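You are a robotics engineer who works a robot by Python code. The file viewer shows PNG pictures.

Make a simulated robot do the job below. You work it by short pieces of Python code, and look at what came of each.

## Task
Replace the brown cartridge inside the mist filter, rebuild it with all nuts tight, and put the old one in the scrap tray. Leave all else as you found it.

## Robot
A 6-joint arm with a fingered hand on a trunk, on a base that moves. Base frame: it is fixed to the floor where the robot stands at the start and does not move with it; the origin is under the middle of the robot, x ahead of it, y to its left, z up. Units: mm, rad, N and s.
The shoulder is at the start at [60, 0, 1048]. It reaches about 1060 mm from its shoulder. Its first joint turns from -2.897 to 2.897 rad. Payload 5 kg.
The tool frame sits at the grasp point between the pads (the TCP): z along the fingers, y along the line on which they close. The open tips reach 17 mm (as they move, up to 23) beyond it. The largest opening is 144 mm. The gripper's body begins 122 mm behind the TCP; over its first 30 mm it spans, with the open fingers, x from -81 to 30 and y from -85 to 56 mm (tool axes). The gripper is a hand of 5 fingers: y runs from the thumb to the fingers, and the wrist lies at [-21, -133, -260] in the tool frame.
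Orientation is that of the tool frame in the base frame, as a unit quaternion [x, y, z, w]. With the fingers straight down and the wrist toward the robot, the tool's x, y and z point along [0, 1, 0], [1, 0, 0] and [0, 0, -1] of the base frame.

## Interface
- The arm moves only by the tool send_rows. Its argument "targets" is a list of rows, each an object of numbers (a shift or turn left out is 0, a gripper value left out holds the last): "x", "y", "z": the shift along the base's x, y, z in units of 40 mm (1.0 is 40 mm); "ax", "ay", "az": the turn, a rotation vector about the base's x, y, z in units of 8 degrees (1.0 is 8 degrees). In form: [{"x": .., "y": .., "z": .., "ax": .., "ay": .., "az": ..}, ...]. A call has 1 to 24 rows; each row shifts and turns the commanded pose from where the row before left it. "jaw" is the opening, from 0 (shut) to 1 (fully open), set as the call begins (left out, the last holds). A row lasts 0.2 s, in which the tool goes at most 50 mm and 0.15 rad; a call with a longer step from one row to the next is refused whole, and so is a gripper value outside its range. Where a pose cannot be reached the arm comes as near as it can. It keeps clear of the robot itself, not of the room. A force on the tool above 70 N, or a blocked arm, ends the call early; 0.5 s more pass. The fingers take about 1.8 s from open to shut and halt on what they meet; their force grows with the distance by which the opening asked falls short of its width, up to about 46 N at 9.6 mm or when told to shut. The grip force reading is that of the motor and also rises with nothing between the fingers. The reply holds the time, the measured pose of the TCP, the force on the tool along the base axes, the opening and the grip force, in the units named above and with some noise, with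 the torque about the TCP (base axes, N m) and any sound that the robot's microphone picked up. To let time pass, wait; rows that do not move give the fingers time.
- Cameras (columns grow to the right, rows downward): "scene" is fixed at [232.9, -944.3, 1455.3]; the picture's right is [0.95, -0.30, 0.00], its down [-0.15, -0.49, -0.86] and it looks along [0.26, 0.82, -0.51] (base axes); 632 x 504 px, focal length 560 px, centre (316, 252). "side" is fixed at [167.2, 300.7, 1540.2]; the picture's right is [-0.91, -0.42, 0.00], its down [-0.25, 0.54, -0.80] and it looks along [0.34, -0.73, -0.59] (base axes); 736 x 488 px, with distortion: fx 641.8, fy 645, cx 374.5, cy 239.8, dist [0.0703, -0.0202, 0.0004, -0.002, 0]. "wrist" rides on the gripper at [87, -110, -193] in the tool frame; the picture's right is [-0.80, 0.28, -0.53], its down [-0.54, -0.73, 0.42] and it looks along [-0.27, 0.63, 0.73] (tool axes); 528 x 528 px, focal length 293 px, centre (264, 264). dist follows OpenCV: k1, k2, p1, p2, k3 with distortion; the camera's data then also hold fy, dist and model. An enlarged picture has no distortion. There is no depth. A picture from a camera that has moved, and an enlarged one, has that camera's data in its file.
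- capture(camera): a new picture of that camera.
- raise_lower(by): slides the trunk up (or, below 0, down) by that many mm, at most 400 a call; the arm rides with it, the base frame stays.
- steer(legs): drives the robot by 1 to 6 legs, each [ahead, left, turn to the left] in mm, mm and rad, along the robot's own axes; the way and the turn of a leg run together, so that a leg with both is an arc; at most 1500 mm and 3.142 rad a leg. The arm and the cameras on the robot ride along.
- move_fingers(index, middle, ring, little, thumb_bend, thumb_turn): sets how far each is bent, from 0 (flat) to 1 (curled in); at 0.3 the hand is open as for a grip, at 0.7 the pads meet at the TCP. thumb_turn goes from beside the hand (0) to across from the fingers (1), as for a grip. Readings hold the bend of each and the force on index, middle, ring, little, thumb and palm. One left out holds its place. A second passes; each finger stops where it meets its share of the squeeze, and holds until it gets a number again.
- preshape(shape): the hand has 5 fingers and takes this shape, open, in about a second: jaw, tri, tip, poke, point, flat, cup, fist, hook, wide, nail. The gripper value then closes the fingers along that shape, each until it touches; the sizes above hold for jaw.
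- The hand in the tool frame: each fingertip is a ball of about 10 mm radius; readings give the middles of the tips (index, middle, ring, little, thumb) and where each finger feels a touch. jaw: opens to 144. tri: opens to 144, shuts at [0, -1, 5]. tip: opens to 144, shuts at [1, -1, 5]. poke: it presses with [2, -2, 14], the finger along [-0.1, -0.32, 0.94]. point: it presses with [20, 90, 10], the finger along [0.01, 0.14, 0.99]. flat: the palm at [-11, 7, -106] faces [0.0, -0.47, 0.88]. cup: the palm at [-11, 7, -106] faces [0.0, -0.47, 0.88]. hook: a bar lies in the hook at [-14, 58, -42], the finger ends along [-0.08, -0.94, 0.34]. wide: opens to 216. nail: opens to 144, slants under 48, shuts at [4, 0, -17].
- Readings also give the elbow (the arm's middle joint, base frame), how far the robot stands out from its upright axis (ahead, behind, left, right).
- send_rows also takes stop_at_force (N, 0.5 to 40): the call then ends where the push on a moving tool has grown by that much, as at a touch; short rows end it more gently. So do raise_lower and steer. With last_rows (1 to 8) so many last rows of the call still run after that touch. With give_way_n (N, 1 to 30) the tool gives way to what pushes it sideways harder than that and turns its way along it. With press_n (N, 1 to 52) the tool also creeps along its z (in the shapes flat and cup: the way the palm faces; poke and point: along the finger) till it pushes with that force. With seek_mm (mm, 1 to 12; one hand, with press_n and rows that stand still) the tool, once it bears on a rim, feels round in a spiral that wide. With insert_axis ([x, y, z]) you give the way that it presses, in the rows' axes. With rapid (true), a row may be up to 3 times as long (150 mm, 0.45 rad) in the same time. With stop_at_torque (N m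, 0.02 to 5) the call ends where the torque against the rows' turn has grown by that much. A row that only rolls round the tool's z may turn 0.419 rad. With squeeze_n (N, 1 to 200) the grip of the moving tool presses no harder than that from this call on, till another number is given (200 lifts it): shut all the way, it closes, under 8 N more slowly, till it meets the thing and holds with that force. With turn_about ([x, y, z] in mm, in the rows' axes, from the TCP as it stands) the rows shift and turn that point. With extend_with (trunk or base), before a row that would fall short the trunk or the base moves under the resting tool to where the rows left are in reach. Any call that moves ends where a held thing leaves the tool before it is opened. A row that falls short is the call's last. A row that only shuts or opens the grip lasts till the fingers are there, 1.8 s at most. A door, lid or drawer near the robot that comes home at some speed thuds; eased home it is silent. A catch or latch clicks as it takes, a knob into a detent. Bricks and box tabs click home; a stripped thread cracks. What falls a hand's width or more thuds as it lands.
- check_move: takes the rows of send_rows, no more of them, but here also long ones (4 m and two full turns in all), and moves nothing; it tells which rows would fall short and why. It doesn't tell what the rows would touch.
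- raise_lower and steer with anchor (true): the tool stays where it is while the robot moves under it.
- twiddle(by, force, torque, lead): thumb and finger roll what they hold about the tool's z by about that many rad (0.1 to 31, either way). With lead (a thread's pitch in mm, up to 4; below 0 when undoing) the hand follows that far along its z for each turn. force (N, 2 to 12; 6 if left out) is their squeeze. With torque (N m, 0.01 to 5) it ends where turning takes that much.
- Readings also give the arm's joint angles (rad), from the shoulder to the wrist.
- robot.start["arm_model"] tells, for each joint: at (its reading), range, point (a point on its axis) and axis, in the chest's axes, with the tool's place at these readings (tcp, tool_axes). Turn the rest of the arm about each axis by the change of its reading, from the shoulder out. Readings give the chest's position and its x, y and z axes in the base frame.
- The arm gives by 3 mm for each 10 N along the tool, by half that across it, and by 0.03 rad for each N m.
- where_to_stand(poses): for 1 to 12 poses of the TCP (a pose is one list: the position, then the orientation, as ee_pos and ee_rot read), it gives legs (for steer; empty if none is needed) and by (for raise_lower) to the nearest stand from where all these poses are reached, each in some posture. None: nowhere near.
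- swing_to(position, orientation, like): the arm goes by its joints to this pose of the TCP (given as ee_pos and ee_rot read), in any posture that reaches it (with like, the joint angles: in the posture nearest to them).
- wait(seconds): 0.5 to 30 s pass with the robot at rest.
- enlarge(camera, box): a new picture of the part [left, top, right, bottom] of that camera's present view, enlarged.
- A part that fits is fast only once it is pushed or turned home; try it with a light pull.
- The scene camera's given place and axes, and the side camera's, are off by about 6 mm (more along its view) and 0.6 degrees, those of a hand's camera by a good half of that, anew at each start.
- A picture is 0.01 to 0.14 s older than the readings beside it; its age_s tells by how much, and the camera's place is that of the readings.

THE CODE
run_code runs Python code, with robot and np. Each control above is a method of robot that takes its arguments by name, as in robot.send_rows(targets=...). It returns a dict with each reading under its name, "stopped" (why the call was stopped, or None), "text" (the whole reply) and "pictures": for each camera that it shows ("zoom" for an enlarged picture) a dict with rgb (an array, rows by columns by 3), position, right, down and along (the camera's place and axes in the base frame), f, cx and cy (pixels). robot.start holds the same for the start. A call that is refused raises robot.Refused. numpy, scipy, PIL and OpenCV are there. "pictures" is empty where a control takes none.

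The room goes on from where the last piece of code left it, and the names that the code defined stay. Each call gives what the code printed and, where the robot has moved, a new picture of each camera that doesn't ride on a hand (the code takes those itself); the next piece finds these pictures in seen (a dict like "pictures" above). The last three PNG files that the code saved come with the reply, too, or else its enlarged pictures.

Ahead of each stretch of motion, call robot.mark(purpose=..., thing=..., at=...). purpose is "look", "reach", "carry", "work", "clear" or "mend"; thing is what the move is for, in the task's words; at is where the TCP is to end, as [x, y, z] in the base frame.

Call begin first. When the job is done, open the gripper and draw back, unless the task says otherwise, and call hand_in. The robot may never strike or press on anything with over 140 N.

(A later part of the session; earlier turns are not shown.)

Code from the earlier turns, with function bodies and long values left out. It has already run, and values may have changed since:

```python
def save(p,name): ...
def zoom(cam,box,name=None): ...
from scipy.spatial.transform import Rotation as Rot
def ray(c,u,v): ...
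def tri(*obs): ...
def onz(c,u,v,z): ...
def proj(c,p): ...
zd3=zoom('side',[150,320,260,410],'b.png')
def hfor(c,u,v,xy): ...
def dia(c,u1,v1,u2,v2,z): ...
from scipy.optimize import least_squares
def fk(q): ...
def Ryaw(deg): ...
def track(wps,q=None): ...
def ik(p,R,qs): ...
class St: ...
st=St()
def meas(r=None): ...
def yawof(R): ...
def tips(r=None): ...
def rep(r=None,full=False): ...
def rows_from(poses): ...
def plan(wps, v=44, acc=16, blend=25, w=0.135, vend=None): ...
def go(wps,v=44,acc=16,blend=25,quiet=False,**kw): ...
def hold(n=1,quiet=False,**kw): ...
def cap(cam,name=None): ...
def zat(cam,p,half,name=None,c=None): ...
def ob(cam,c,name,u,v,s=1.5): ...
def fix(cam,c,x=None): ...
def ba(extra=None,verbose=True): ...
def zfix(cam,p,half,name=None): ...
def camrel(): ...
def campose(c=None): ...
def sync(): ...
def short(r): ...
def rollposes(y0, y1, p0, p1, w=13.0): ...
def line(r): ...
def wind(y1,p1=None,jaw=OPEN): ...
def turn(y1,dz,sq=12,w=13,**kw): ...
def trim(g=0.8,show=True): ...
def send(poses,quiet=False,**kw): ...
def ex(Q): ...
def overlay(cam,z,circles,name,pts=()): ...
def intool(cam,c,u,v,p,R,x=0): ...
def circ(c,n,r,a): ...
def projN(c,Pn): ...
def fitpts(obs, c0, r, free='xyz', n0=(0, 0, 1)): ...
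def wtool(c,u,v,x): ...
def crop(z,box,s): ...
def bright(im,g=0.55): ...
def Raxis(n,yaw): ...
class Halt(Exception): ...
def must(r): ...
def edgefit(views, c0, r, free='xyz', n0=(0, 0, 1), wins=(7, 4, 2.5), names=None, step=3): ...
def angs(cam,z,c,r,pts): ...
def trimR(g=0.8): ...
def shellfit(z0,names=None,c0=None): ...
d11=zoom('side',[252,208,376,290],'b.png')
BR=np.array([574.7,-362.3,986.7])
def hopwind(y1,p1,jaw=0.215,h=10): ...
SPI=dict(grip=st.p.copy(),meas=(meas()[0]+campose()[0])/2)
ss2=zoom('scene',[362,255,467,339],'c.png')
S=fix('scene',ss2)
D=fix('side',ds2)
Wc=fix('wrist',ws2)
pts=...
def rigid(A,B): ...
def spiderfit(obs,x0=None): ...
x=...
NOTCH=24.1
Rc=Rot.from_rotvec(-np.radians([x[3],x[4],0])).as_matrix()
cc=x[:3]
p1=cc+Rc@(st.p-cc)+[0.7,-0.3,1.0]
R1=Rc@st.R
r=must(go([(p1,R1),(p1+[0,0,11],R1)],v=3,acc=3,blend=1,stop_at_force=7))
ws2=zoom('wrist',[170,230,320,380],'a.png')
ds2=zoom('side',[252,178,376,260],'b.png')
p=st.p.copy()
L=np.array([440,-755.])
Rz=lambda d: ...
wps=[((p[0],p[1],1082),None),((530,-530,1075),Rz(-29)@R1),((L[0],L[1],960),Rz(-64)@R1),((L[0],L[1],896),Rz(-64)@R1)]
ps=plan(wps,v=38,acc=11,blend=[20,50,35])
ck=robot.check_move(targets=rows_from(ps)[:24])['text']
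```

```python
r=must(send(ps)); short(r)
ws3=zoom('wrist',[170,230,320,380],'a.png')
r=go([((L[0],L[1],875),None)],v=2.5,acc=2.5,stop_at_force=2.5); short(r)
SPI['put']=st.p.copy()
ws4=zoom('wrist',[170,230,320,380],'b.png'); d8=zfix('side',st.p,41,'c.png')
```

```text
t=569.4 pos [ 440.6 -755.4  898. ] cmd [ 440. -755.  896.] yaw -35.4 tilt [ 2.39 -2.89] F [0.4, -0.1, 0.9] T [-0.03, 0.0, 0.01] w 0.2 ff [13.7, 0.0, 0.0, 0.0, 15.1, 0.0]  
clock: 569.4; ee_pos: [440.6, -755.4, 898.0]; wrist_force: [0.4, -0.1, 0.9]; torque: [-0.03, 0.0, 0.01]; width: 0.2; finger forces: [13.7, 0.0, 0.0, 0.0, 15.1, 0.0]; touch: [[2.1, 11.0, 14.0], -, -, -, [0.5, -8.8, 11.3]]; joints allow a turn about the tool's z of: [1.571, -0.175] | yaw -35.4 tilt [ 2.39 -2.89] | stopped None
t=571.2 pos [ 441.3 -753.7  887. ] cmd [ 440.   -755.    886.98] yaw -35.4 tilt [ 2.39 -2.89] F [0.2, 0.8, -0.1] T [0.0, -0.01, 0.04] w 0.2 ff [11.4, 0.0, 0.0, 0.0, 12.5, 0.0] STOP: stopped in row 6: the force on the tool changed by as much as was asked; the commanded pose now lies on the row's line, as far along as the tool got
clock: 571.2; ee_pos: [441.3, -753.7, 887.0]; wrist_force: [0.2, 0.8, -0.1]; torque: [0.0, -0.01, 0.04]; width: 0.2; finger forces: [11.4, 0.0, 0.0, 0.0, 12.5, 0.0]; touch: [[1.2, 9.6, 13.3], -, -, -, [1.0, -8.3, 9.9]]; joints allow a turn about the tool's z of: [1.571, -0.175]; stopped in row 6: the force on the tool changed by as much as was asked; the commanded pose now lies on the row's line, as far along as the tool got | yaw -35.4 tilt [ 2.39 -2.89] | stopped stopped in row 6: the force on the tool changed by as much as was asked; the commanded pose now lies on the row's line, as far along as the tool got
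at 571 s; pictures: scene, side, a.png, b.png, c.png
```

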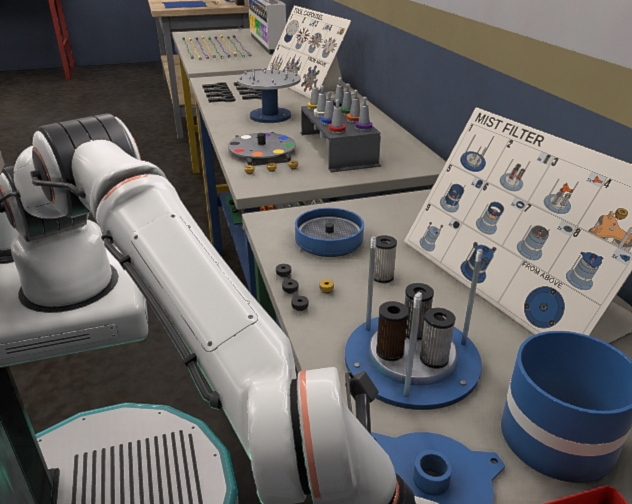

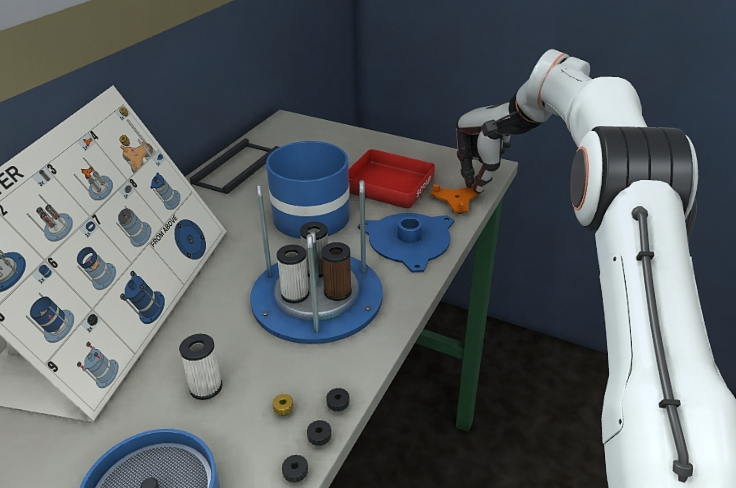

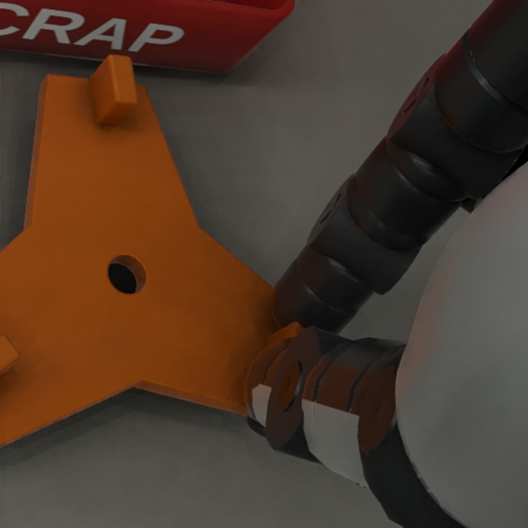

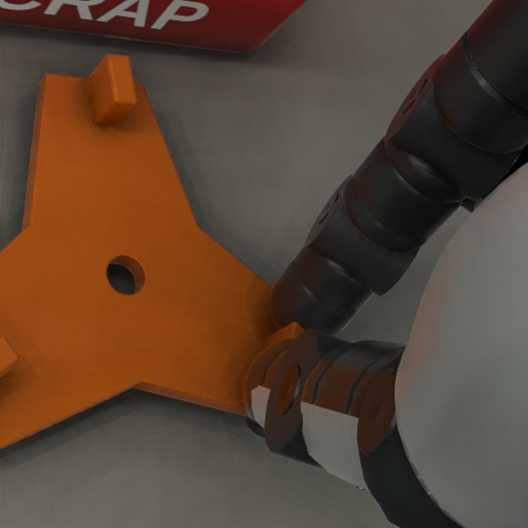

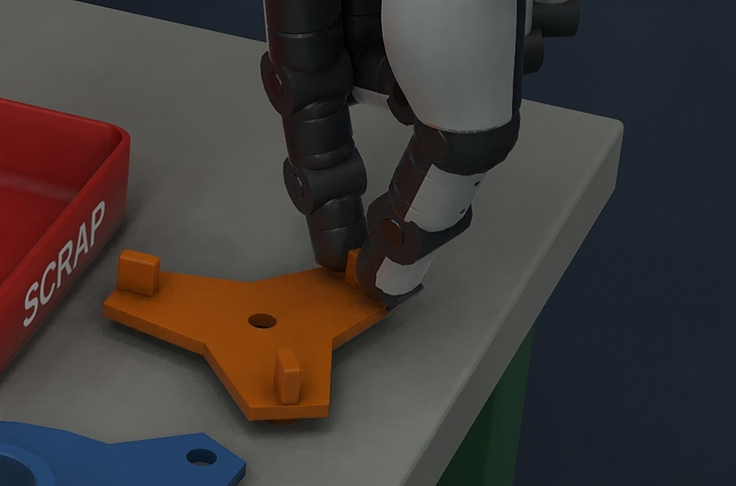

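```python
s13=zoom('scene',[362,270,467,354],'a.png'); d13=zoom('side',[252,208,376,290],'b.png'); s14=zoom('scene',[332,218,437,302],'c.png'); d14=zoom('side',[140,322,264,404])
s15=zoom('scene',[362,305,467,389]); d15=zoom('side',[252,248,376,330])
```

```text
at 571 s; pictures: a.png, b.png, c.png
```

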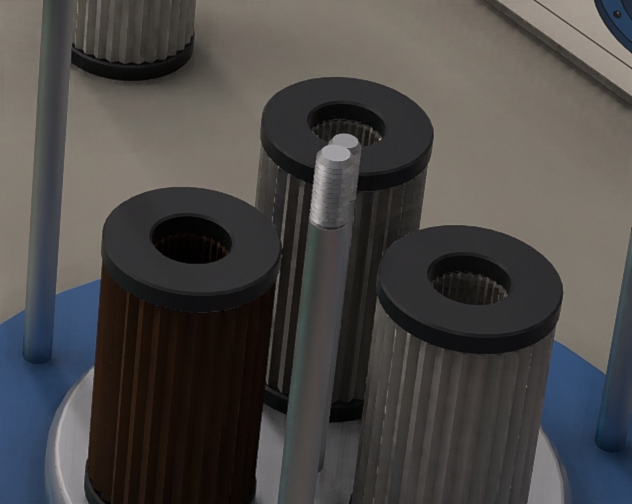

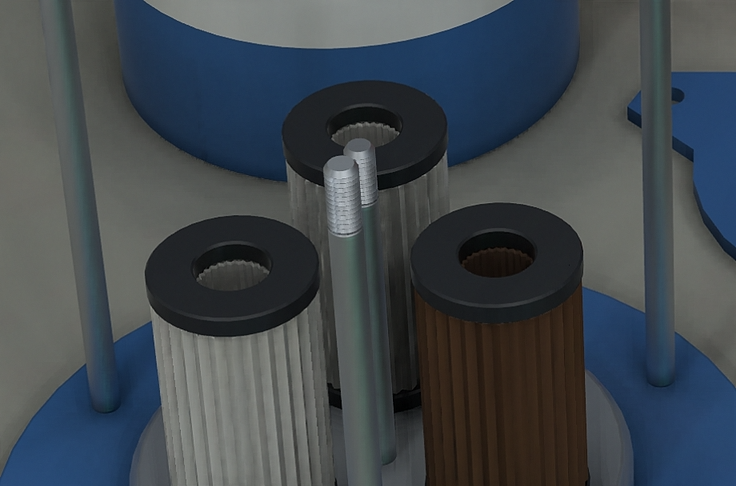

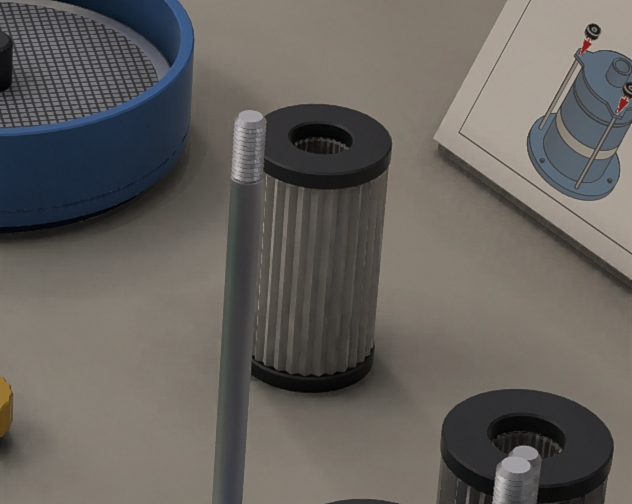

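```python
save(d14,'a.png')
S=fix('scene',s13);D=fix('side',d13);CT={}
for n,a,b in [('W',(191,238),(497,252)),('N',(346,125),(232,265)),('S',(469,278),(364,126))]:
    p_,e=tri((S,*a),(D,*b)); CT[n]=p_; d=p_[:2]-BR[:2]; print(n,p_,'r %.1f ang %.1f'%(np.linalg.norm(d),np.degrees(np.arctan2(d[1],d[0]))),'%.2f'%e[0])
print('dia',dia(S,102,238,280,243,CT['W'][2]),dia(D,411,256,583,248,CT['W'][2]),'bore',dia(D,459,254,535,251,CT['W'][2]))
print('new guess',tri((fix('scene',s14),321,138),(fix('side',zd3),321,137)))
q=np.array([0.78,0.2,0,1.65,0.28,1.39,-1.91])
W_=CT['W']
track([((W_[0],W_[1],962),y) for y in (30,50,60)]+[((W_[0],W_[1],1085),55),((W_[0],W_[1],1140),55),((W_[0],W_[1],962),-60),((W_[0],W_[1],962),-120),((W_[0],W_[1],1140),-120),((W_[0],W_[1],1140),-60),((590,-700,990),-50),((590,-700,945),-50),((623,-139,940),0),((623,-139,940),55),((623,-139,940),-60)],q)
```

```text
W [ 536.76 -361.59  964.13] r 37.9 ang 178.9 0.05
N [ 593.79 -329.95  963.95] r 37.6 ang 59.5 0.29
S [ 593.03 -395.4   964.06] r 37.8 ang -61.0 0.17
dia 42.43497255501925 42.603734633146495 bore 18.81783873974243
new guess (array([ 622.48, -139.17,  940.05]), [0.04191551782630992, 0.04191551782628166])
[ 536.76 -361.59  962.  ] 30 [ 0.88  0.45  0.    1.52  0.33  1.36 -2.08] err 0.0 elbow [ 181. -145. 1348.] 
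[ 536.76 -361.59  962.  ] 50 [ 0.86  0.59  0.    1.32  0.14  1.68 -2.41] err 0.0 elbow [ 207. -173. 1320.] 
[ 536.76 -361.59  962.  ] 60 [ 0.85  0.65  0.    1.21  0.03  1.84 -2.59] err 0.0 elbow [ 222. -184. 1304.] 
[ 536.76 -361.59 1085.  ] 55 [ 0.86  0.59  0.    1.02 -0.08  2.08 -2.5 ] err 0.0 elbow [ 208. -172. 1321.] 
[ 536.76 -361.59 1140.  ] 55 [ 0.86  0.62  0.    0.84 -0.18  2.28 -2.53] err 0.0 elbow [ 214. -178. 1313.] 
[ 536.76 -361.59  962.  ] -60 [ 0.58  0.16  0.    1.93 -0.72  0.62  0.72] err 0.0 elbow [ 137.  -51. 1391.] 
[ 536.76 -361.59  962.  ] -120 [ 0.42  0.44  0.    1.55 -1.13  1.55  1.45] err 0.0 elbow [ 228.  -75. 1351.] 
[ 536.76 -361.59 1140.  ] -120 [ 0.42  0.38  0.    1.2  -1.3   2.    0.99] err 0.0 elbow [ 211.  -68. 1362.] 
[ 536.76 -361.59 1140.  ] -60 [ 0.58  0.05  0.    1.61 -0.64  1.07  0.31] err 0.0 elbow [ 107.  -31. 1399.] 
[ 590. -700.  990.] -50 [ 0.96  1.17  0.    0.25 -0.29  1.25 -0.44] err 3.7 elbow [ 255. -279. 1148.] 
[ 590. -700.  945.] -50 [ 0.96  1.14  0.    0.42 -0.23  1.1  -0.41] err 0.0 elbow [ 253. -276. 1160.] 
[ 623. -139.  940.] 0 [ 0.36  0.16  0.    1.99  0.4   0.5  -0.9 ] err 0.0 elbow [ 147.  -32. 1391.] 
[ 623. -139.  940.] 55 [ 0.48  0.44  0.    1.61  0.35  1.32 -2.14] err 0.0 elbow [ 223.  -84. 1351.] 
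[ 623. -139.  940.] -60 [ 0.07  0.21  0.    1.92 -1.03  0.91  1.25] err 0.0 elbow [ 171.   -8. 1385.]
at 571 s; pictures: a.png
```

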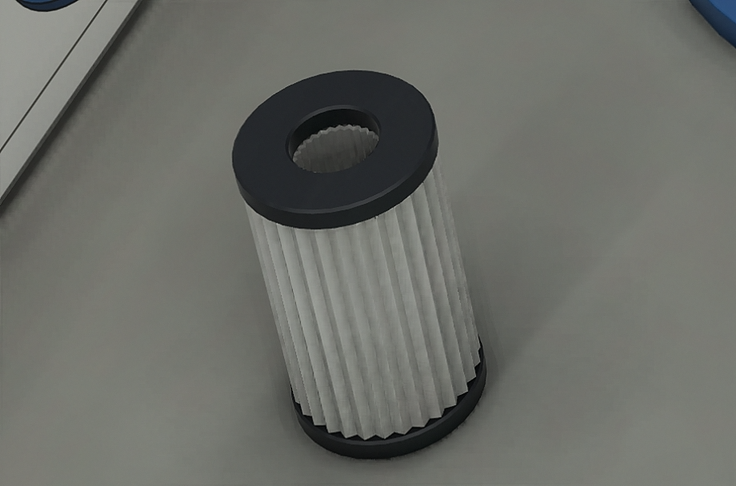

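```python
NEW,_=tri((fix('scene',s14),321,138),(fix('side',d14),335,139)); print('new',NEW)
st_=zoom('scene',[527,420,632,504],'b.png'); dt_=zoom('side',[330,135,454,217],'c.png')
robot.mark(purpose='clear',thing='orange spider',at=[440,-755,910])
hold(1,jaw=0.12)
robot.mark(purpose='reach',thing='brown cartridge',at=[537,-362,962])
p=st.p.copy(); W_=CT['W']
must(go([(p+[0,0,30],None)],v=20,acc=12,quiet=True))
must(go([((450,-700,990),-28),((500,-450,1088),35),((W_[0],W_[1],1088),56),((W_[0],W_[1],992),56)],blend=[40,50,22],jaw=0.325))
trim(0.7); trimR(0.7); print(st.r['fingertips'])
w8=zfix('wrist',W_,75,'a.png'); print(proj(fix('wrist',w8),W_))
dsp=zoom('side',[400,155,524,237])
```

```text
new [ 622.37 -139.21  940.  ]
t=572.7 pos [ 441.2 -753.7  886.8] cmd [ 440.   -755.    886.98] yaw -35.4 tilt [ 2.39 -2.89] F [-0.2, -0.3, -1.1] T [0.0, -0.03, -0.01] w 17.0 ff [0.0, 0.1, 0.0, 0.0, 0.0, 0.1]  
t=577.5 pos [ 537.5 -361.1  991.8] cmd [ 536.76 -361.59  992.  ] yaw 55.9 tilt [-0.11  0.03] F [-0.5, 0.1, -0.3] T [-0.01, 0.02, 0.02] w 47.3 ff [0.0, 0.0, 0.0, 0.0, 0.0, 0.1]  
trim [-0.12  0.49 -0.92]
trimR [ 0.01  0.06 -0.03]
[[-0.1, 33.5, 4.9], [-12.2, -4.2, -67.2], [-34.7, -10.1, -78.1], [-52.1, -10.9, -88.0], [0.1, -34.7, 4.9]]
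[264.01 264.77]
at 577 s; pictures: scene, side, b.png, c.png, a.png
```

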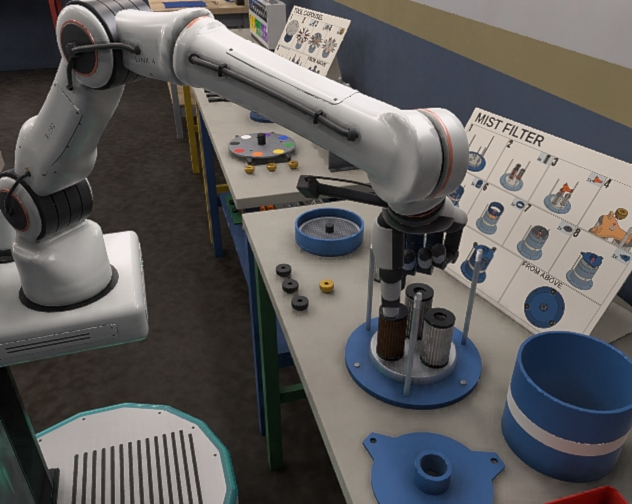

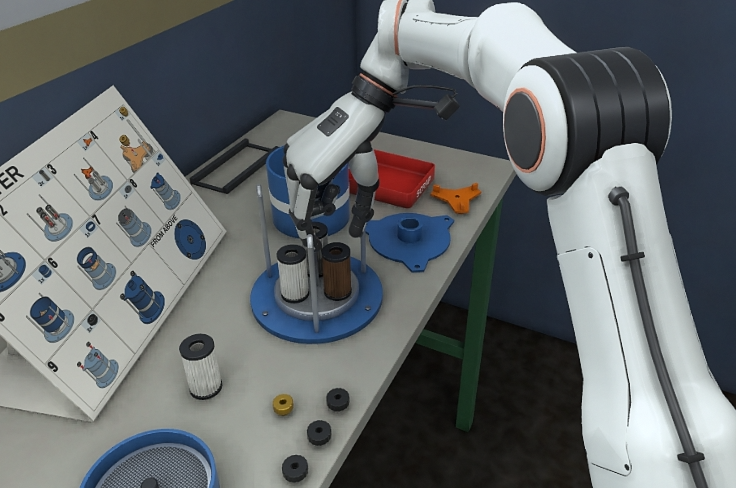

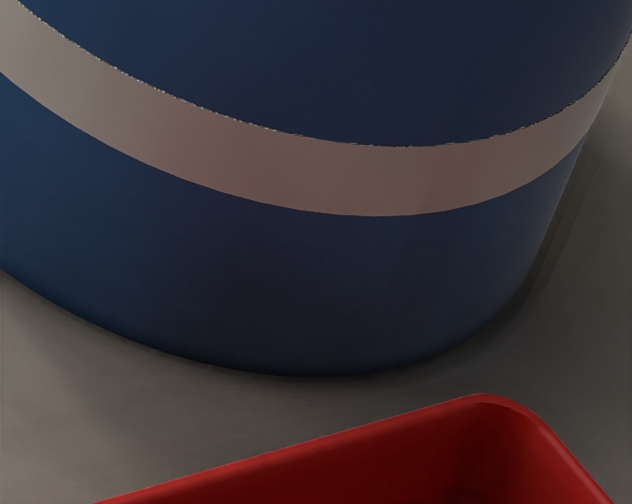

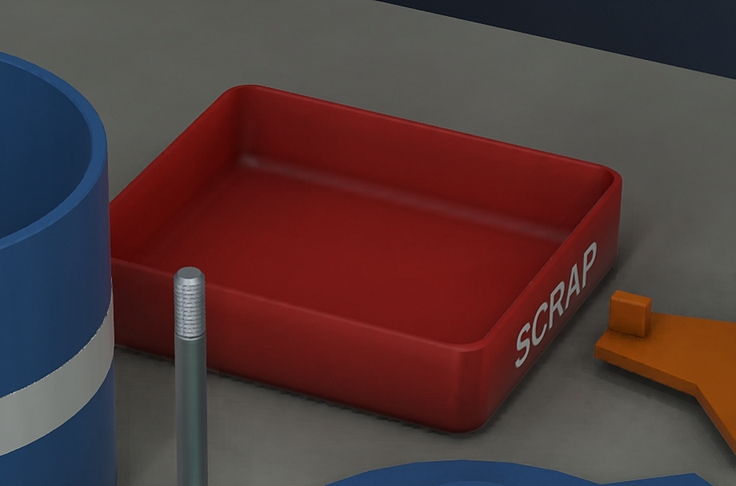

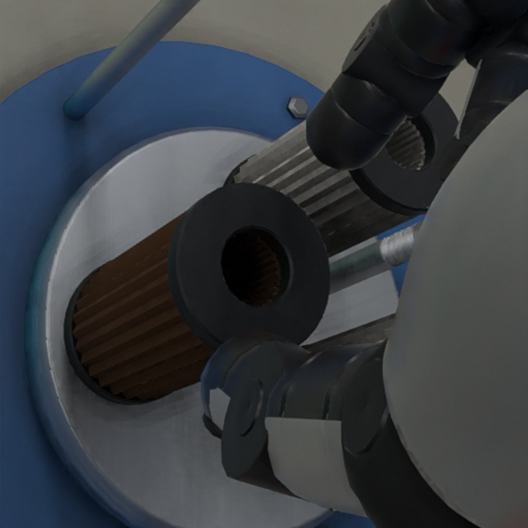

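```python
D=fix('side',dt_); b=onz(D,462,432,861.5); h=hfor(D,466,350,b[:2]); print(b,h)
print([onz(D,*uv,h[2]).round() for uv in [(478,352),(622,175),(238,84),(111,262)]], onz(fix('scene',st_),490,394,h[2]))
g=np.array([W_[0],W_[1],961.5])
must(go([(g,56)],v=6,acc=4,stop_at_force=4))
r=hold(4,jaw=0,squeeze_n=14); short(r); print(r['fingertips'])
OLD=dict(grip=st.p.copy(),meas=meas()[0]); wc0=zoom('wrist',[170,260,320,410])
robot.mark(purpose='carry',thing='brown cartridge',at=[580,-700,943])
r=must(go([(st.p+[0,0,32],None)],v=5,acc=3,stop_at_force=10)); short(r)
wc1=zoom('wrist',[170,260,320,410],'a.png'); s16=zoom('scene',[352,295,457,379],'b.png'); d16=zoom('side',[272,228,396,310],'c.png')
```

```text
[ 539.28 -655.08  861.5 ] [ 538.87 -655.24  892.54]
[array([ 535., -656.,  893.]), array([ 533., -780.,  893.]), array([ 679., -785.,  893.]), array([ 665., -657.,  893.])] [ 677.51 -654.43  892.54]
t=579.2 pos [ 537.6 -361.6  963.5] cmd [ 536.76 -361.59  961.5 ] yaw 56.0 tilt [-0.11  0.03] F [-0.5, -0.7, 0.2] T [-0.02, 0.03, -0.01] w 47.3 ff [0.1, 0.1, 0.1, 0.0, 0.1, 0.1]  
t=581.0 pos [ 537.5 -361.8  963.8] cmd [ 536.76 -361.59  961.5 ] yaw 55.9 tilt [-0.22  0.07] F [-0.2, -0.3, 0.6] T [-0.01, 0.03, 0.02] w 38.7 ff [11.6, 0.0, 0.0, 0.1, 11.9, 0.0]  
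clock: 581.0; ee_pos: [537.5, -361.8, 963.8]; wrist_force: [-0.2, -0.3, 0.6]; mean force: [0.07, -0.13, 0.22]; torque: [-0.01, 0.03, 0.02]; width: 38.7; finger forces: [11.6, 0.0, 0.0, 0.1, 11.9, 0.0]; touch: [[1.7, 22.2, 5.1], -, -, -, [-0.8, -21.0, 3.4]]; joints allow a turn about the tool's z of: [1.396, -0.349] | yaw 55.9 tilt [-0.22  0.07] | stopped None
[[0.4, 29.4, 4.9], [-12.4, -3.7, -83.2], [-34.7, -7.8, -92.1], [-52.3, -7.4, -99.3], [0.1, -30.3, 4.0]]
t=583.1 pos [ 537.2 -360.6  994.2] cmd [ 536.76 -361.59  993.5 ] yaw 56.1 tilt [-0.14 -0.08] F [-0.7, 0.0, -0.4] T [0.01, -0.02, -0.02] w 38.7 ff [11.6, 0.0, 0.0, 0.0, 11.9, 0.0]  
clock: 583.1; ee_pos: [537.2, -360.6, 994.2]; wrist_force: [-0.7, 0.0, -0.4]; torque: [0.01, -0.02, -0.02]; width: 38.7; finger forces: [11.6, 0.0, 0.0, 0.0, 11.9, 0.0]; touch: [[1.8, 22.8, 5.4], -, -, -, [-0.9, -21.4, 4.2]]; joints allow a turn about the tool's z of: [1.396, -0.349] | yaw 56.1 tilt [-0.14 -0.08] | stopped None
at 583 s; pictures: scene, side, a.png, b.png, c.png
```

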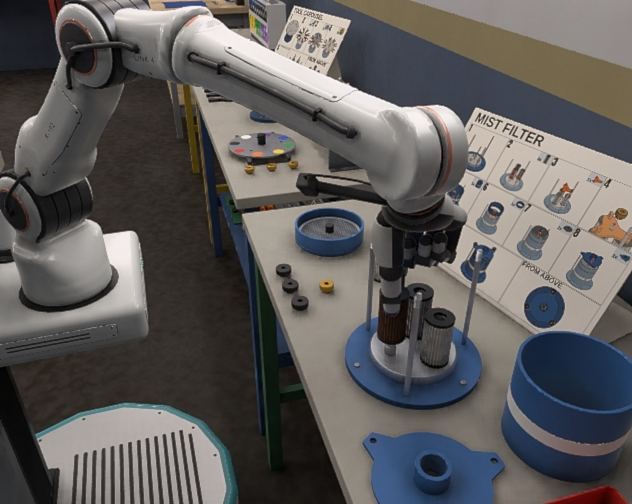

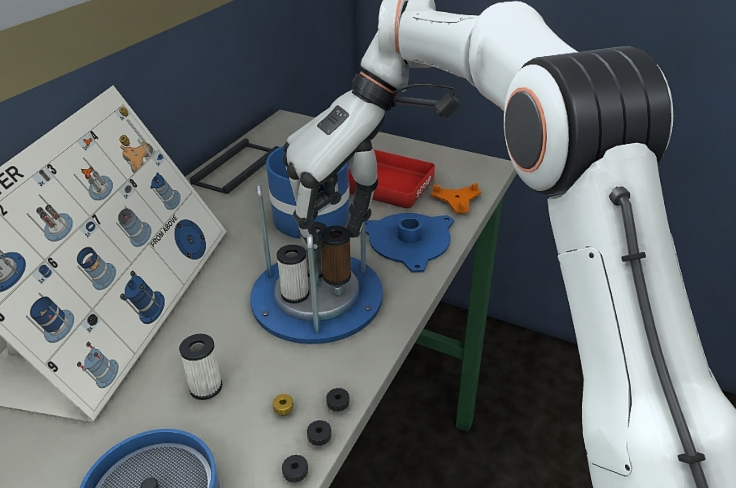

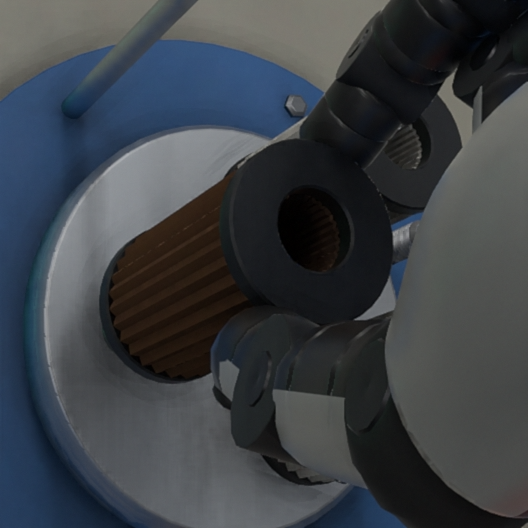

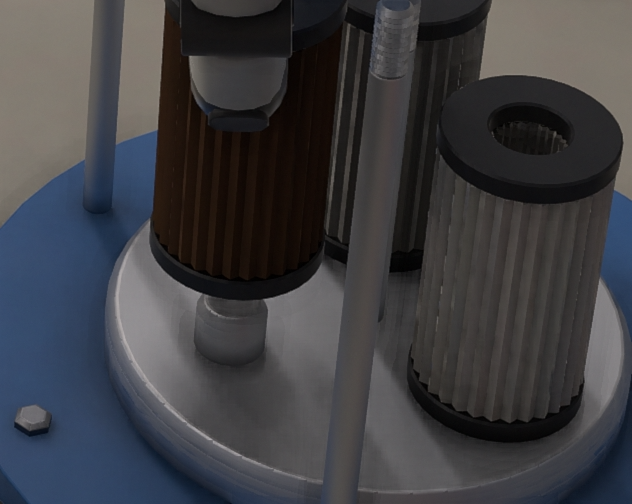

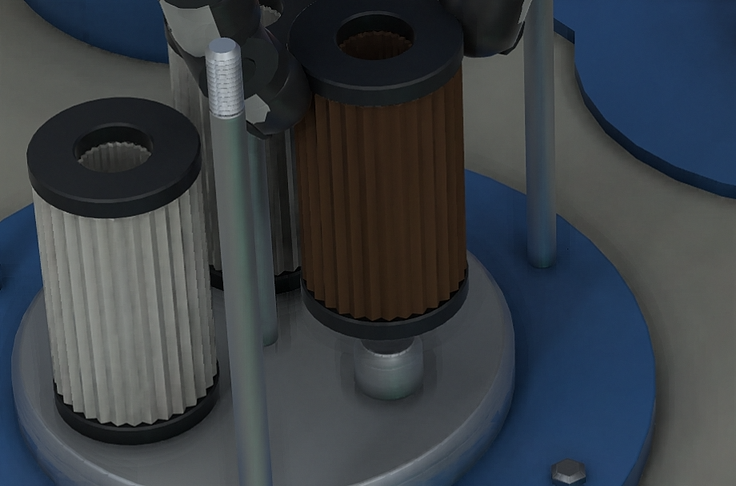

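```python
p=st.p.copy()
wps=[((p[0],p[1],1072),56),((474,-378,1078),35),((472,-510,1050),-15),((563,-684,984),-51),((580,-701,957),-51)]
ps=plan(wps,v=38,acc=11,blend=[18,35,50,14]); print(len(ps)); ck=robot.check_move(targets=rows_from(ps)[:24])['text']; print(ck)
print(np.array([np.r_[a,yawof(b)] for a,b in ps])[-7:])
if ck.startswith('every'):
    r=must(send(ps)); short(r)
    r=go([((580,-701,936),None)],v=3,acc=3,stop_at_force=2.5); short(r)
w8=zoom('wrist',[130,220,350,440],'a.png'); d8=zoom('side',[330,115,454,217],'c.png'); s16=zoom('scene',[352,295,457,379],'b.png'); d16=zoom('side',[272,228,396,310])
```

```text
21
every row is in reach
fingertips at the last pose, as now bent (base frame): [[598.0, -723.0, 953.0], [569.0, -706.0, 1041.0], [549.0, -718.0, 1051.0], [534.0, -727.0, 1058.0], [561.0, -677.0, 954.0]]
[[ 506.35 -575.68 1025.09  -28.59]
 [ 522.32 -606.22 1013.5   -34.91]
 [ 538.3  -636.76 1001.92  -41.23]
 [ 554.27 -667.31  990.33  -47.55]
 [ 567.61 -688.47  976.54  -50.94]
 [ 576.29 -697.29  962.9   -51.  ]
 [ 580.   -701.    957.    -51.  ]]
t=588.4 pos [ 579.9 -701.4  956.8] cmd [ 580. -701.  957.] yaw -50.8 tilt [-0.12  0.32] F [0.4, -0.1, -1.3] T [0.02, 0.02, 0.01] w 38.9 ff [11.8, 0.0, 0.0, 0.0, 11.9, 0.1]  
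clock: 588.4; ee_pos: [579.9, -701.4, 956.8]; wrist_force: [0.4, -0.1, -1.3]; torque: [0.02, 0.02, 0.01]; width: 38.9; finger forces: [11.8, 0.0, 0.0, 0.0, 11.9, 0.1]; touch: [[2.0, 21.4, 5.0], -, -, -, [0.6, -21.0, 3.8]]; joints allow a turn about the tool's z of: [0.524, -0.175] | yaw -50.8 tilt [-0.12  0.32] | stopped None
t=590.4 pos [ 580.5 -700.7  941.4] cmd [ 580.   -701.    941.46] yaw -50.8 tilt [-0.22  0.29] F [-0.7, 0.4, -0.1] T [0.0, 0.01, 0.0] w 39.0 ff [12.1, 0.2, 0.0, 0.0, 12.3, 0.0] STOP: stopped in row 8: the force on the tool changed by as much as was asked; the commanded pose now lies on the row's line, as far along as the tool got
clock: 590.4; ee_pos: [580.5, -700.7, 941.4]; wrist_force: [-0.7, 0.4, -0.1]; torque: [0.0, 0.01, 0.0]; width: 39.0; finger forces: [12.1, 0.2, 0.0, 0.0, 12.3, 0.0]; touch: [[1.9, 22.1, 4.6], -, -, -, [-0.4, -20.7, 4.9]]; joints allow a turn about the tool's z of: [0.524, -0.175]; stopped in row 8: the force on the tool changed by as much as was asked; the commanded pose now lies on the row's line, as far along as the tool got | yaw -50.8 tilt [-0.22  0.29] | stopped stopped in row 8: the force on the tool changed by as much as was asked; the commanded pose now lies on the row's line, as far along as the tool got
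at 590 s; pictures: scene, side, a.png, c.png, b.png
```

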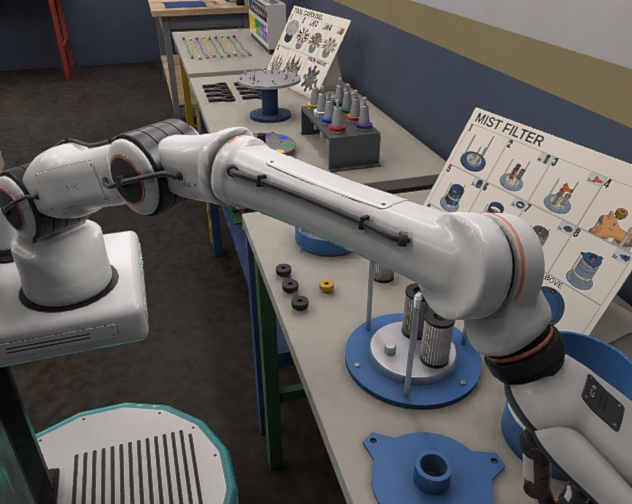

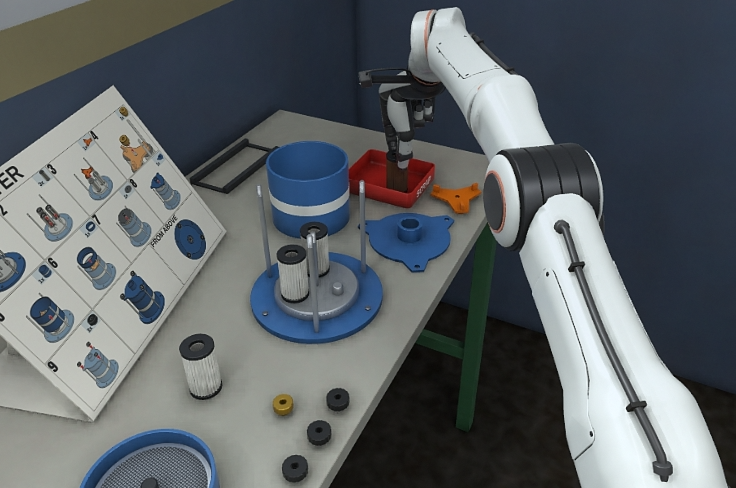

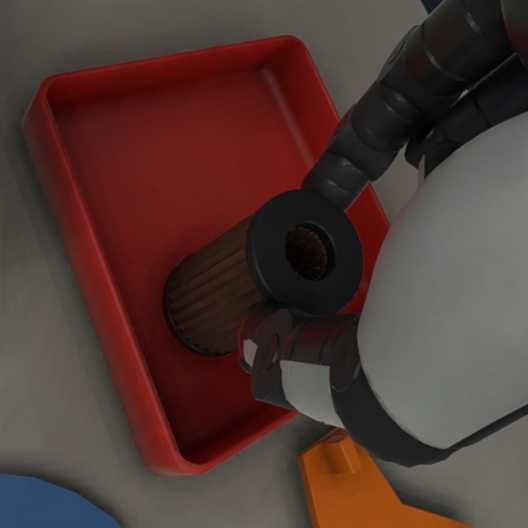

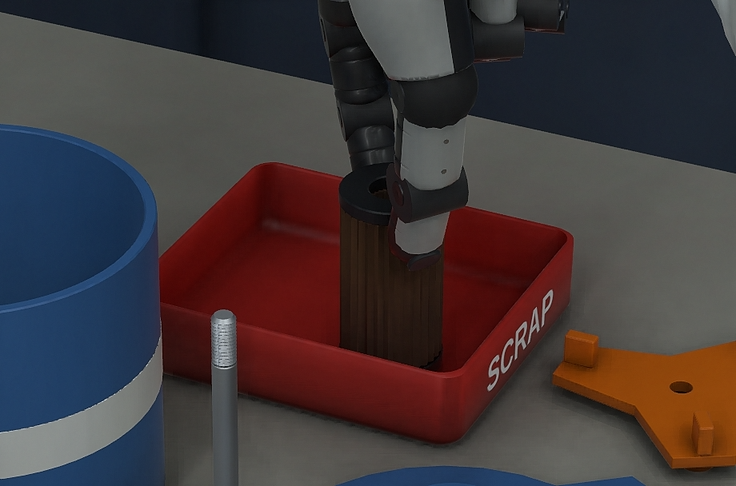

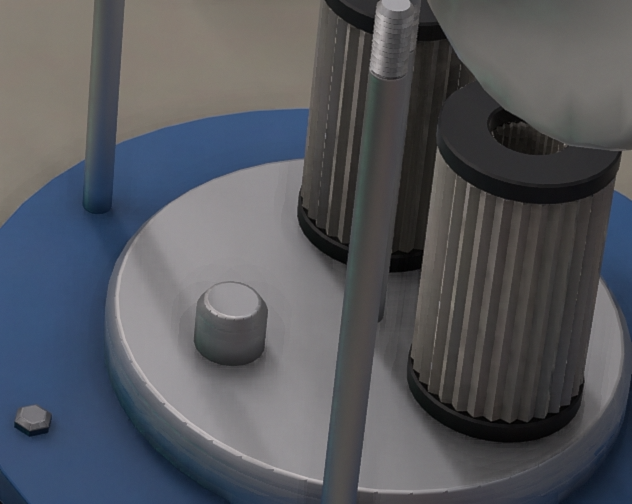

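```python
save(d16,'b.png')
robot.mark(purpose='clear',thing='brown cartridge',at=[572,-690,985])
hold(1,jaw=0.38)
robot.mark(purpose='reach',thing='new cartridge',at=[622,-139,938])
p=st.p.copy()
wps=[((p[0]-1,p[1]+1,972),None),((555,-640,1030),-44),((570,-500,1088),-28),((610,-230,1088),5),((NEW[0],NEW[1],1040),15),((NEW[0],NEW[1],968),15)]
ps=plan(wps,v=42,acc=11,blend=[8,40,50,45,30]); print(len(ps)); ck=robot.check_move(targets=rows_from(ps)[:24])['text']; print(ck)
if ck.startswith('every'):
    r=must(send(ps)); trim(0.6); trimR(0.6)
w8=zfix('wrist',NEW,75,'a.png'); print(proj(fix('wrist',w8),NEW)); d8=zoom('side',[330,115,500,227],'c.png')
```

```text
t=591.9 pos [ 580.  -700.2  940.9] cmd [ 580.   -701.    941.46] yaw -50.8 tilt [-0.22  0.29] F [0.0, -0.8, 0.4] T [-0.03, -0.01, 0.01] w 53.7 ff [0.1, 0.0, 0.0, 0.1, 0.1, 0.0]  
21
every row is in reach
fingertips at the last pose, as now bent (base frame): [[658.0, -129.0, 963.0], [620.0, -151.0, 1038.0], [622.0, -176.0, 1049.0], [625.0, -192.0, 1058.0], [585.0, -149.0, 965.0]]
t=597.1 pos [ 621.4 -140.2  968.7] cmd [ 622.37 -139.21  968.  ] yaw 14.7 tilt [-0.05 -0.25] F [0.4, -0.3, 0.0] T [0.02, -0.01, 0.03] w 54.0 ff [0.1, 0.0, 0.1, 0.1, 0.0, 0.0]  
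trim [-0.98 -0.38 -0.05]
trimR [-0.21  0.11 -0.23]
[264.6  264.88]
at 597 s; pictures: scene, side, b.png, a.png, c.png
```

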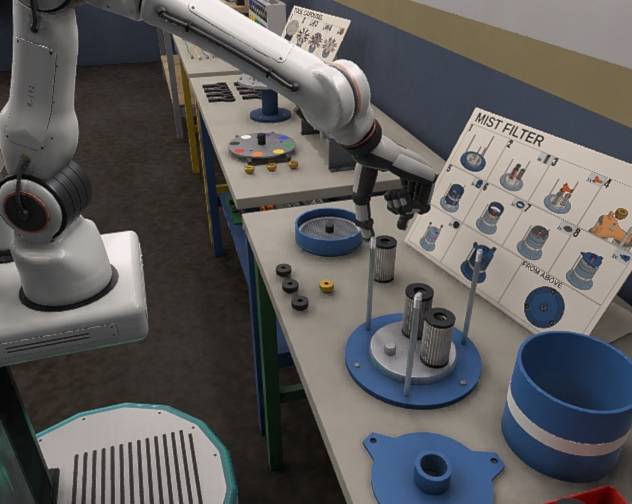

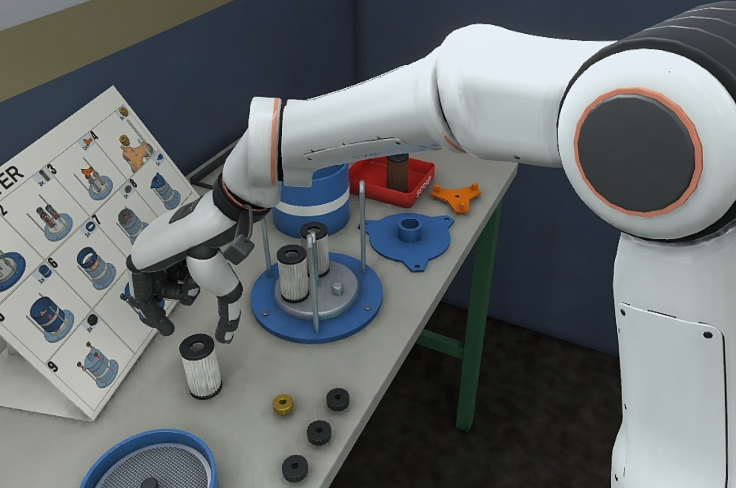

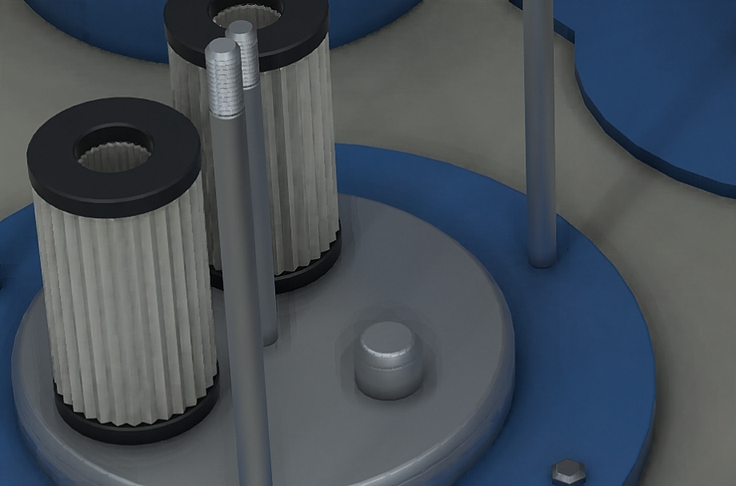

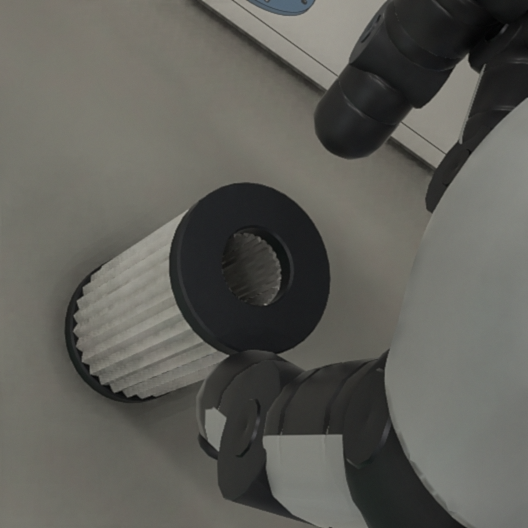

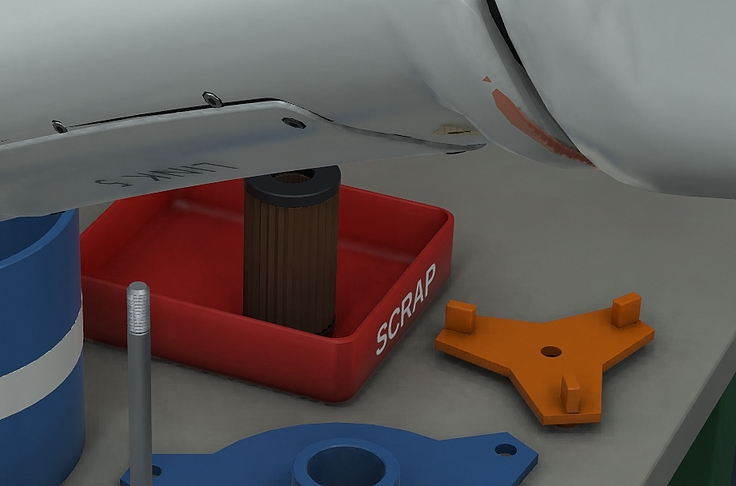

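```python
SPG,e=tri((fix('scene',s16),231,298),(fix('side',d16),387,337)); print('spigot top',SPG,e)
must(go([((st.p[0]+0.3,st.p[1]+0.3,938.0),15)],v=8,acc=5,stop_at_force=4,jaw=0.33))
r=hold(4,jaw=0,squeeze_n=14); short(r); print(r['fingertips'])
robot.mark(purpose='carry',thing='new cartridge',at=[537,-362,962])
p=st.p.copy()
wps=[((p[0],p[1],1000),15),((p[0]-6,p[1]-35,1084),22),((592,-295,1084),45),((SPG[0],SPG[1],1084),56),((SPG[0],SPG[1],986),56)]
r=must(go(wps,v=34,acc=10,blend=[30,35,30,16])); short(r)
wc2=zoom('wrist',[170,260,320,410],'a.png'); s17=zoom('scene',[352,295,457,379],'b.png'); d17=zoom('side',[272,228,396,310],'c.png')
```

```text
spigot top [ 536.83 -361.18  898.4 ] [0.20225095295409715, 0.20225095295404613]
t=598.8 pos [ 622.7 -138.4  939.3] cmd [ 622.08 -139.14  938.  ] yaw 14.7 tilt [-0.14 -0.18] F [-0.4, 0.3, 0.2] T [-0.01, -0.01, 0.0] w 48.5 ff [0.0, 0.1, 0.0, 0.0, 0.1, 0.1]  
t=600.7 pos [ 622.6 -138.   939.5] cmd [ 622.08 -139.14  938.  ] yaw 15.3 tilt [-0.11  0.23] F [-0.1, -0.2, -1.1] T [0.01, 0.02, 0.02] w 37.5 ff [12.2, 0.1, 0.0, 0.0, 12.0, 0.0]  
clock: 600.7; ee_pos: [622.6, -138.0, 939.5]; wrist_force: [-0.1, -0.2, -1.1]; mean force: [-0.04, 0.07, 0.03]; torque: [0.01, 0.02, 0.02]; width: 37.5; finger forces: [12.2, 0.1, 0.0, 0.0, 12.0, 0.0]; touch: [[0.6, 19.8, 5.2], -, -, -, [1.5, -21.5, 4.7]]; joints allow a turn about the tool's z of: [0.175, -1.571] | yaw 15.3 tilt [-0.11  0.23] | stopped None
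[[-0.1, 26.5, 5.7], [-11.9, -5.1, -82.2], [-35.3, -9.2, -90.7], [-52.3, -9.1, -100.3], [-0.5, -30.5, 3.8]]
t=604.7 pos [ 536.3 -360.9  986.8] cmd [ 536.83 -361.18  986.  ] yaw 55.9 tilt [0.07 0.22] F [0.1, -0.1, -0.3] T [-0.02, 0.01, -0.01] w 37.5 ff [12.0, 0.0, 0.0, 0.1, 12.1, 0.1]  
clock: 604.7; ee_pos: [536.3, -360.9, 986.8]; wrist_force: [0.1, -0.1, -0.3]; torque: [-0.02, 0.01, -0.01]; width: 37.5; finger forces: [12.0, 0.0, 0.0, 0.1, 12.1, 0.1]; touch: [[-0.1, 20.1, 5.5], -, -, -, [1.7, -21.1, 4.5]]; joints allow a turn about the tool's z of: [1.396, -0.349] | yaw 55.9 tilt [0.07 0.22] | stopped None
at 605 s; pictures: scene, side, a.png, b.png, c.png
```

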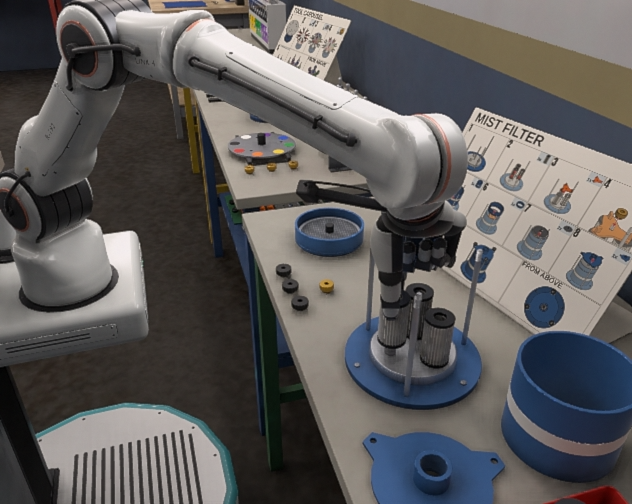

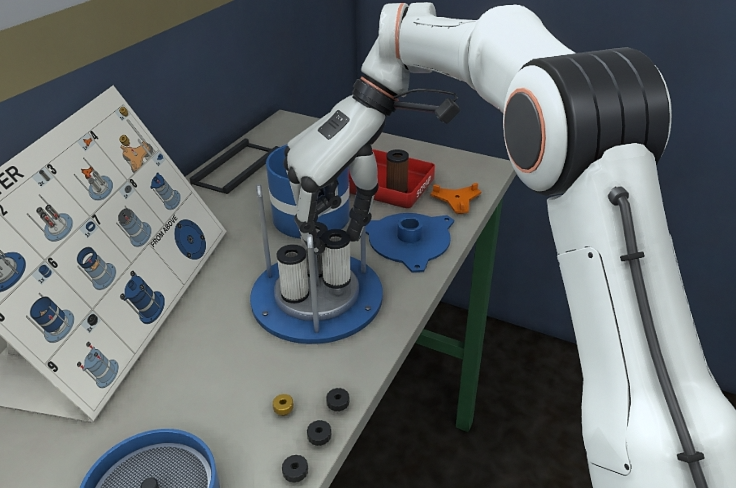

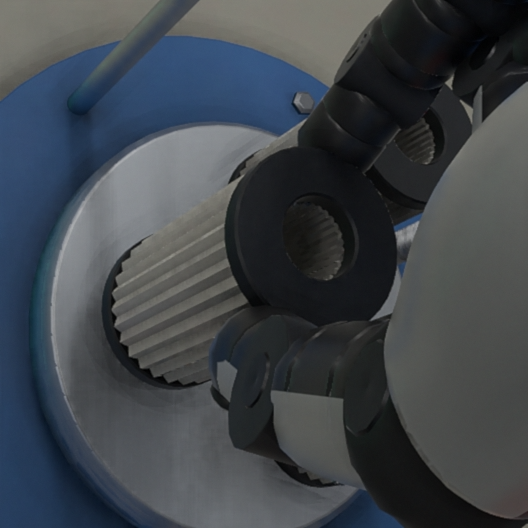

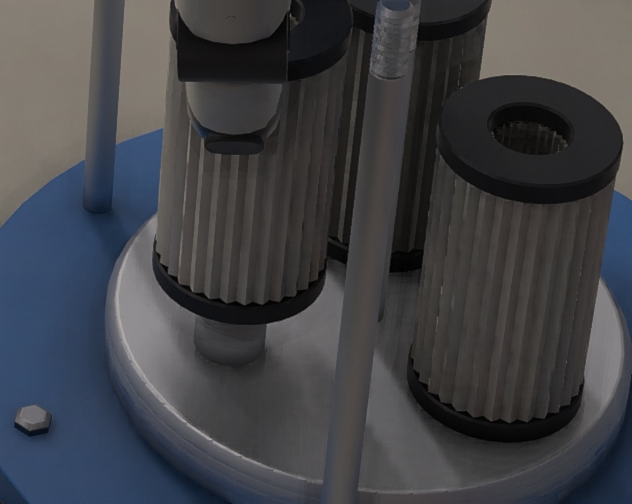

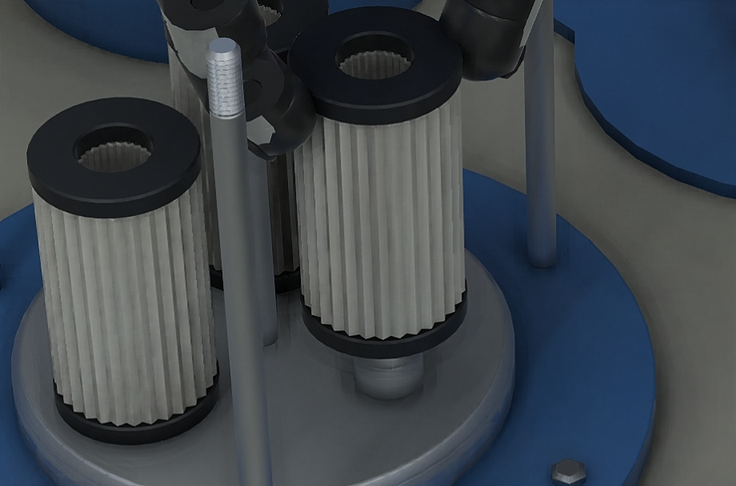

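```python
S=fix('scene',s17);D=fix('side',d17)
f=fitpts([(S,[(153.5,268),(170,301),(200,317),(238,323),(280,317),(310,301),(326,275)]),(D,[(301.5,308),(320,339),(350,354),(385,358.5),(425,351),(452,334),(467,303)])],(537,-361,906),21.25,'xyz'); print(f)
d=SPG[:2]-f[0][:2]; print('shift',d)
p=st.p+np.r_[d,0]
r=go([(p-[0,0,4],None),((p[0],p[1],957),None)],v=3,acc=2.5,blend=2,stop_at_force=4); short(r)
wc2=zoom('wrist',[170,260,320,410],'a.png'); s17=zoom('scene',[352,295,457,379],'b.png'); d17=zoom('side',[272,228,396,310],'c.png')
```

```text
(array([ 537.37, -361.79,  908.82]), array([0., 0., 1.]), 21.25, array([-1.2,  3.1,  2.1, -0.2, -2.1, -1.7,  2. ,  0.9, -0.9, -0.5,  0.1,  0.4, -0.4, -1.1]))
shift [-0.54  0.61]
t=607.5 pos [ 537.4 -361.   964.2] cmd [ 536.3  -360.57  964.16] yaw 55.9 tilt [0.07 0.22] F [-0.6, -0.1, 0.7] T [0.02, 0.01, -0.03] w 36.6 ff [12.6, 0.0, 0.1, 0.1, 12.5, 0.0] STOP: stopped in row 11: the force on the tool changed by as much as was asked; the commanded pose now lies on the row's line, as far along as the tool got
clock: 607.5; ee_pos: [537.4, -361.0, 964.2]; wrist_force: [-0.6, -0.1, 0.7]; torque: [0.02, 0.01, -0.03]; width: 36.6; finger forces: [12.6, 0.0, 0.1, 0.1, 12.5, 0.0]; touch: [[-1.2, 20.4, 5.7], -, -, -, [-0.1, -20.6, 3.8]]; joints allow a turn about the tool's z of: [1.396, -0.349]; stopped in row 11: the force on the tool changed by as much as was asked; the commanded pose now lies on the row's line, as far along as the tool got | yaw 55.9 tilt [0.07 0.22] | stopped stopped in row 11: the force on the tool changed by as much as was asked; the commanded pose now lies on the row's line, as far along as the tool got
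at 608 s; pictures: scene, side, a.png, b.png, c.png
```

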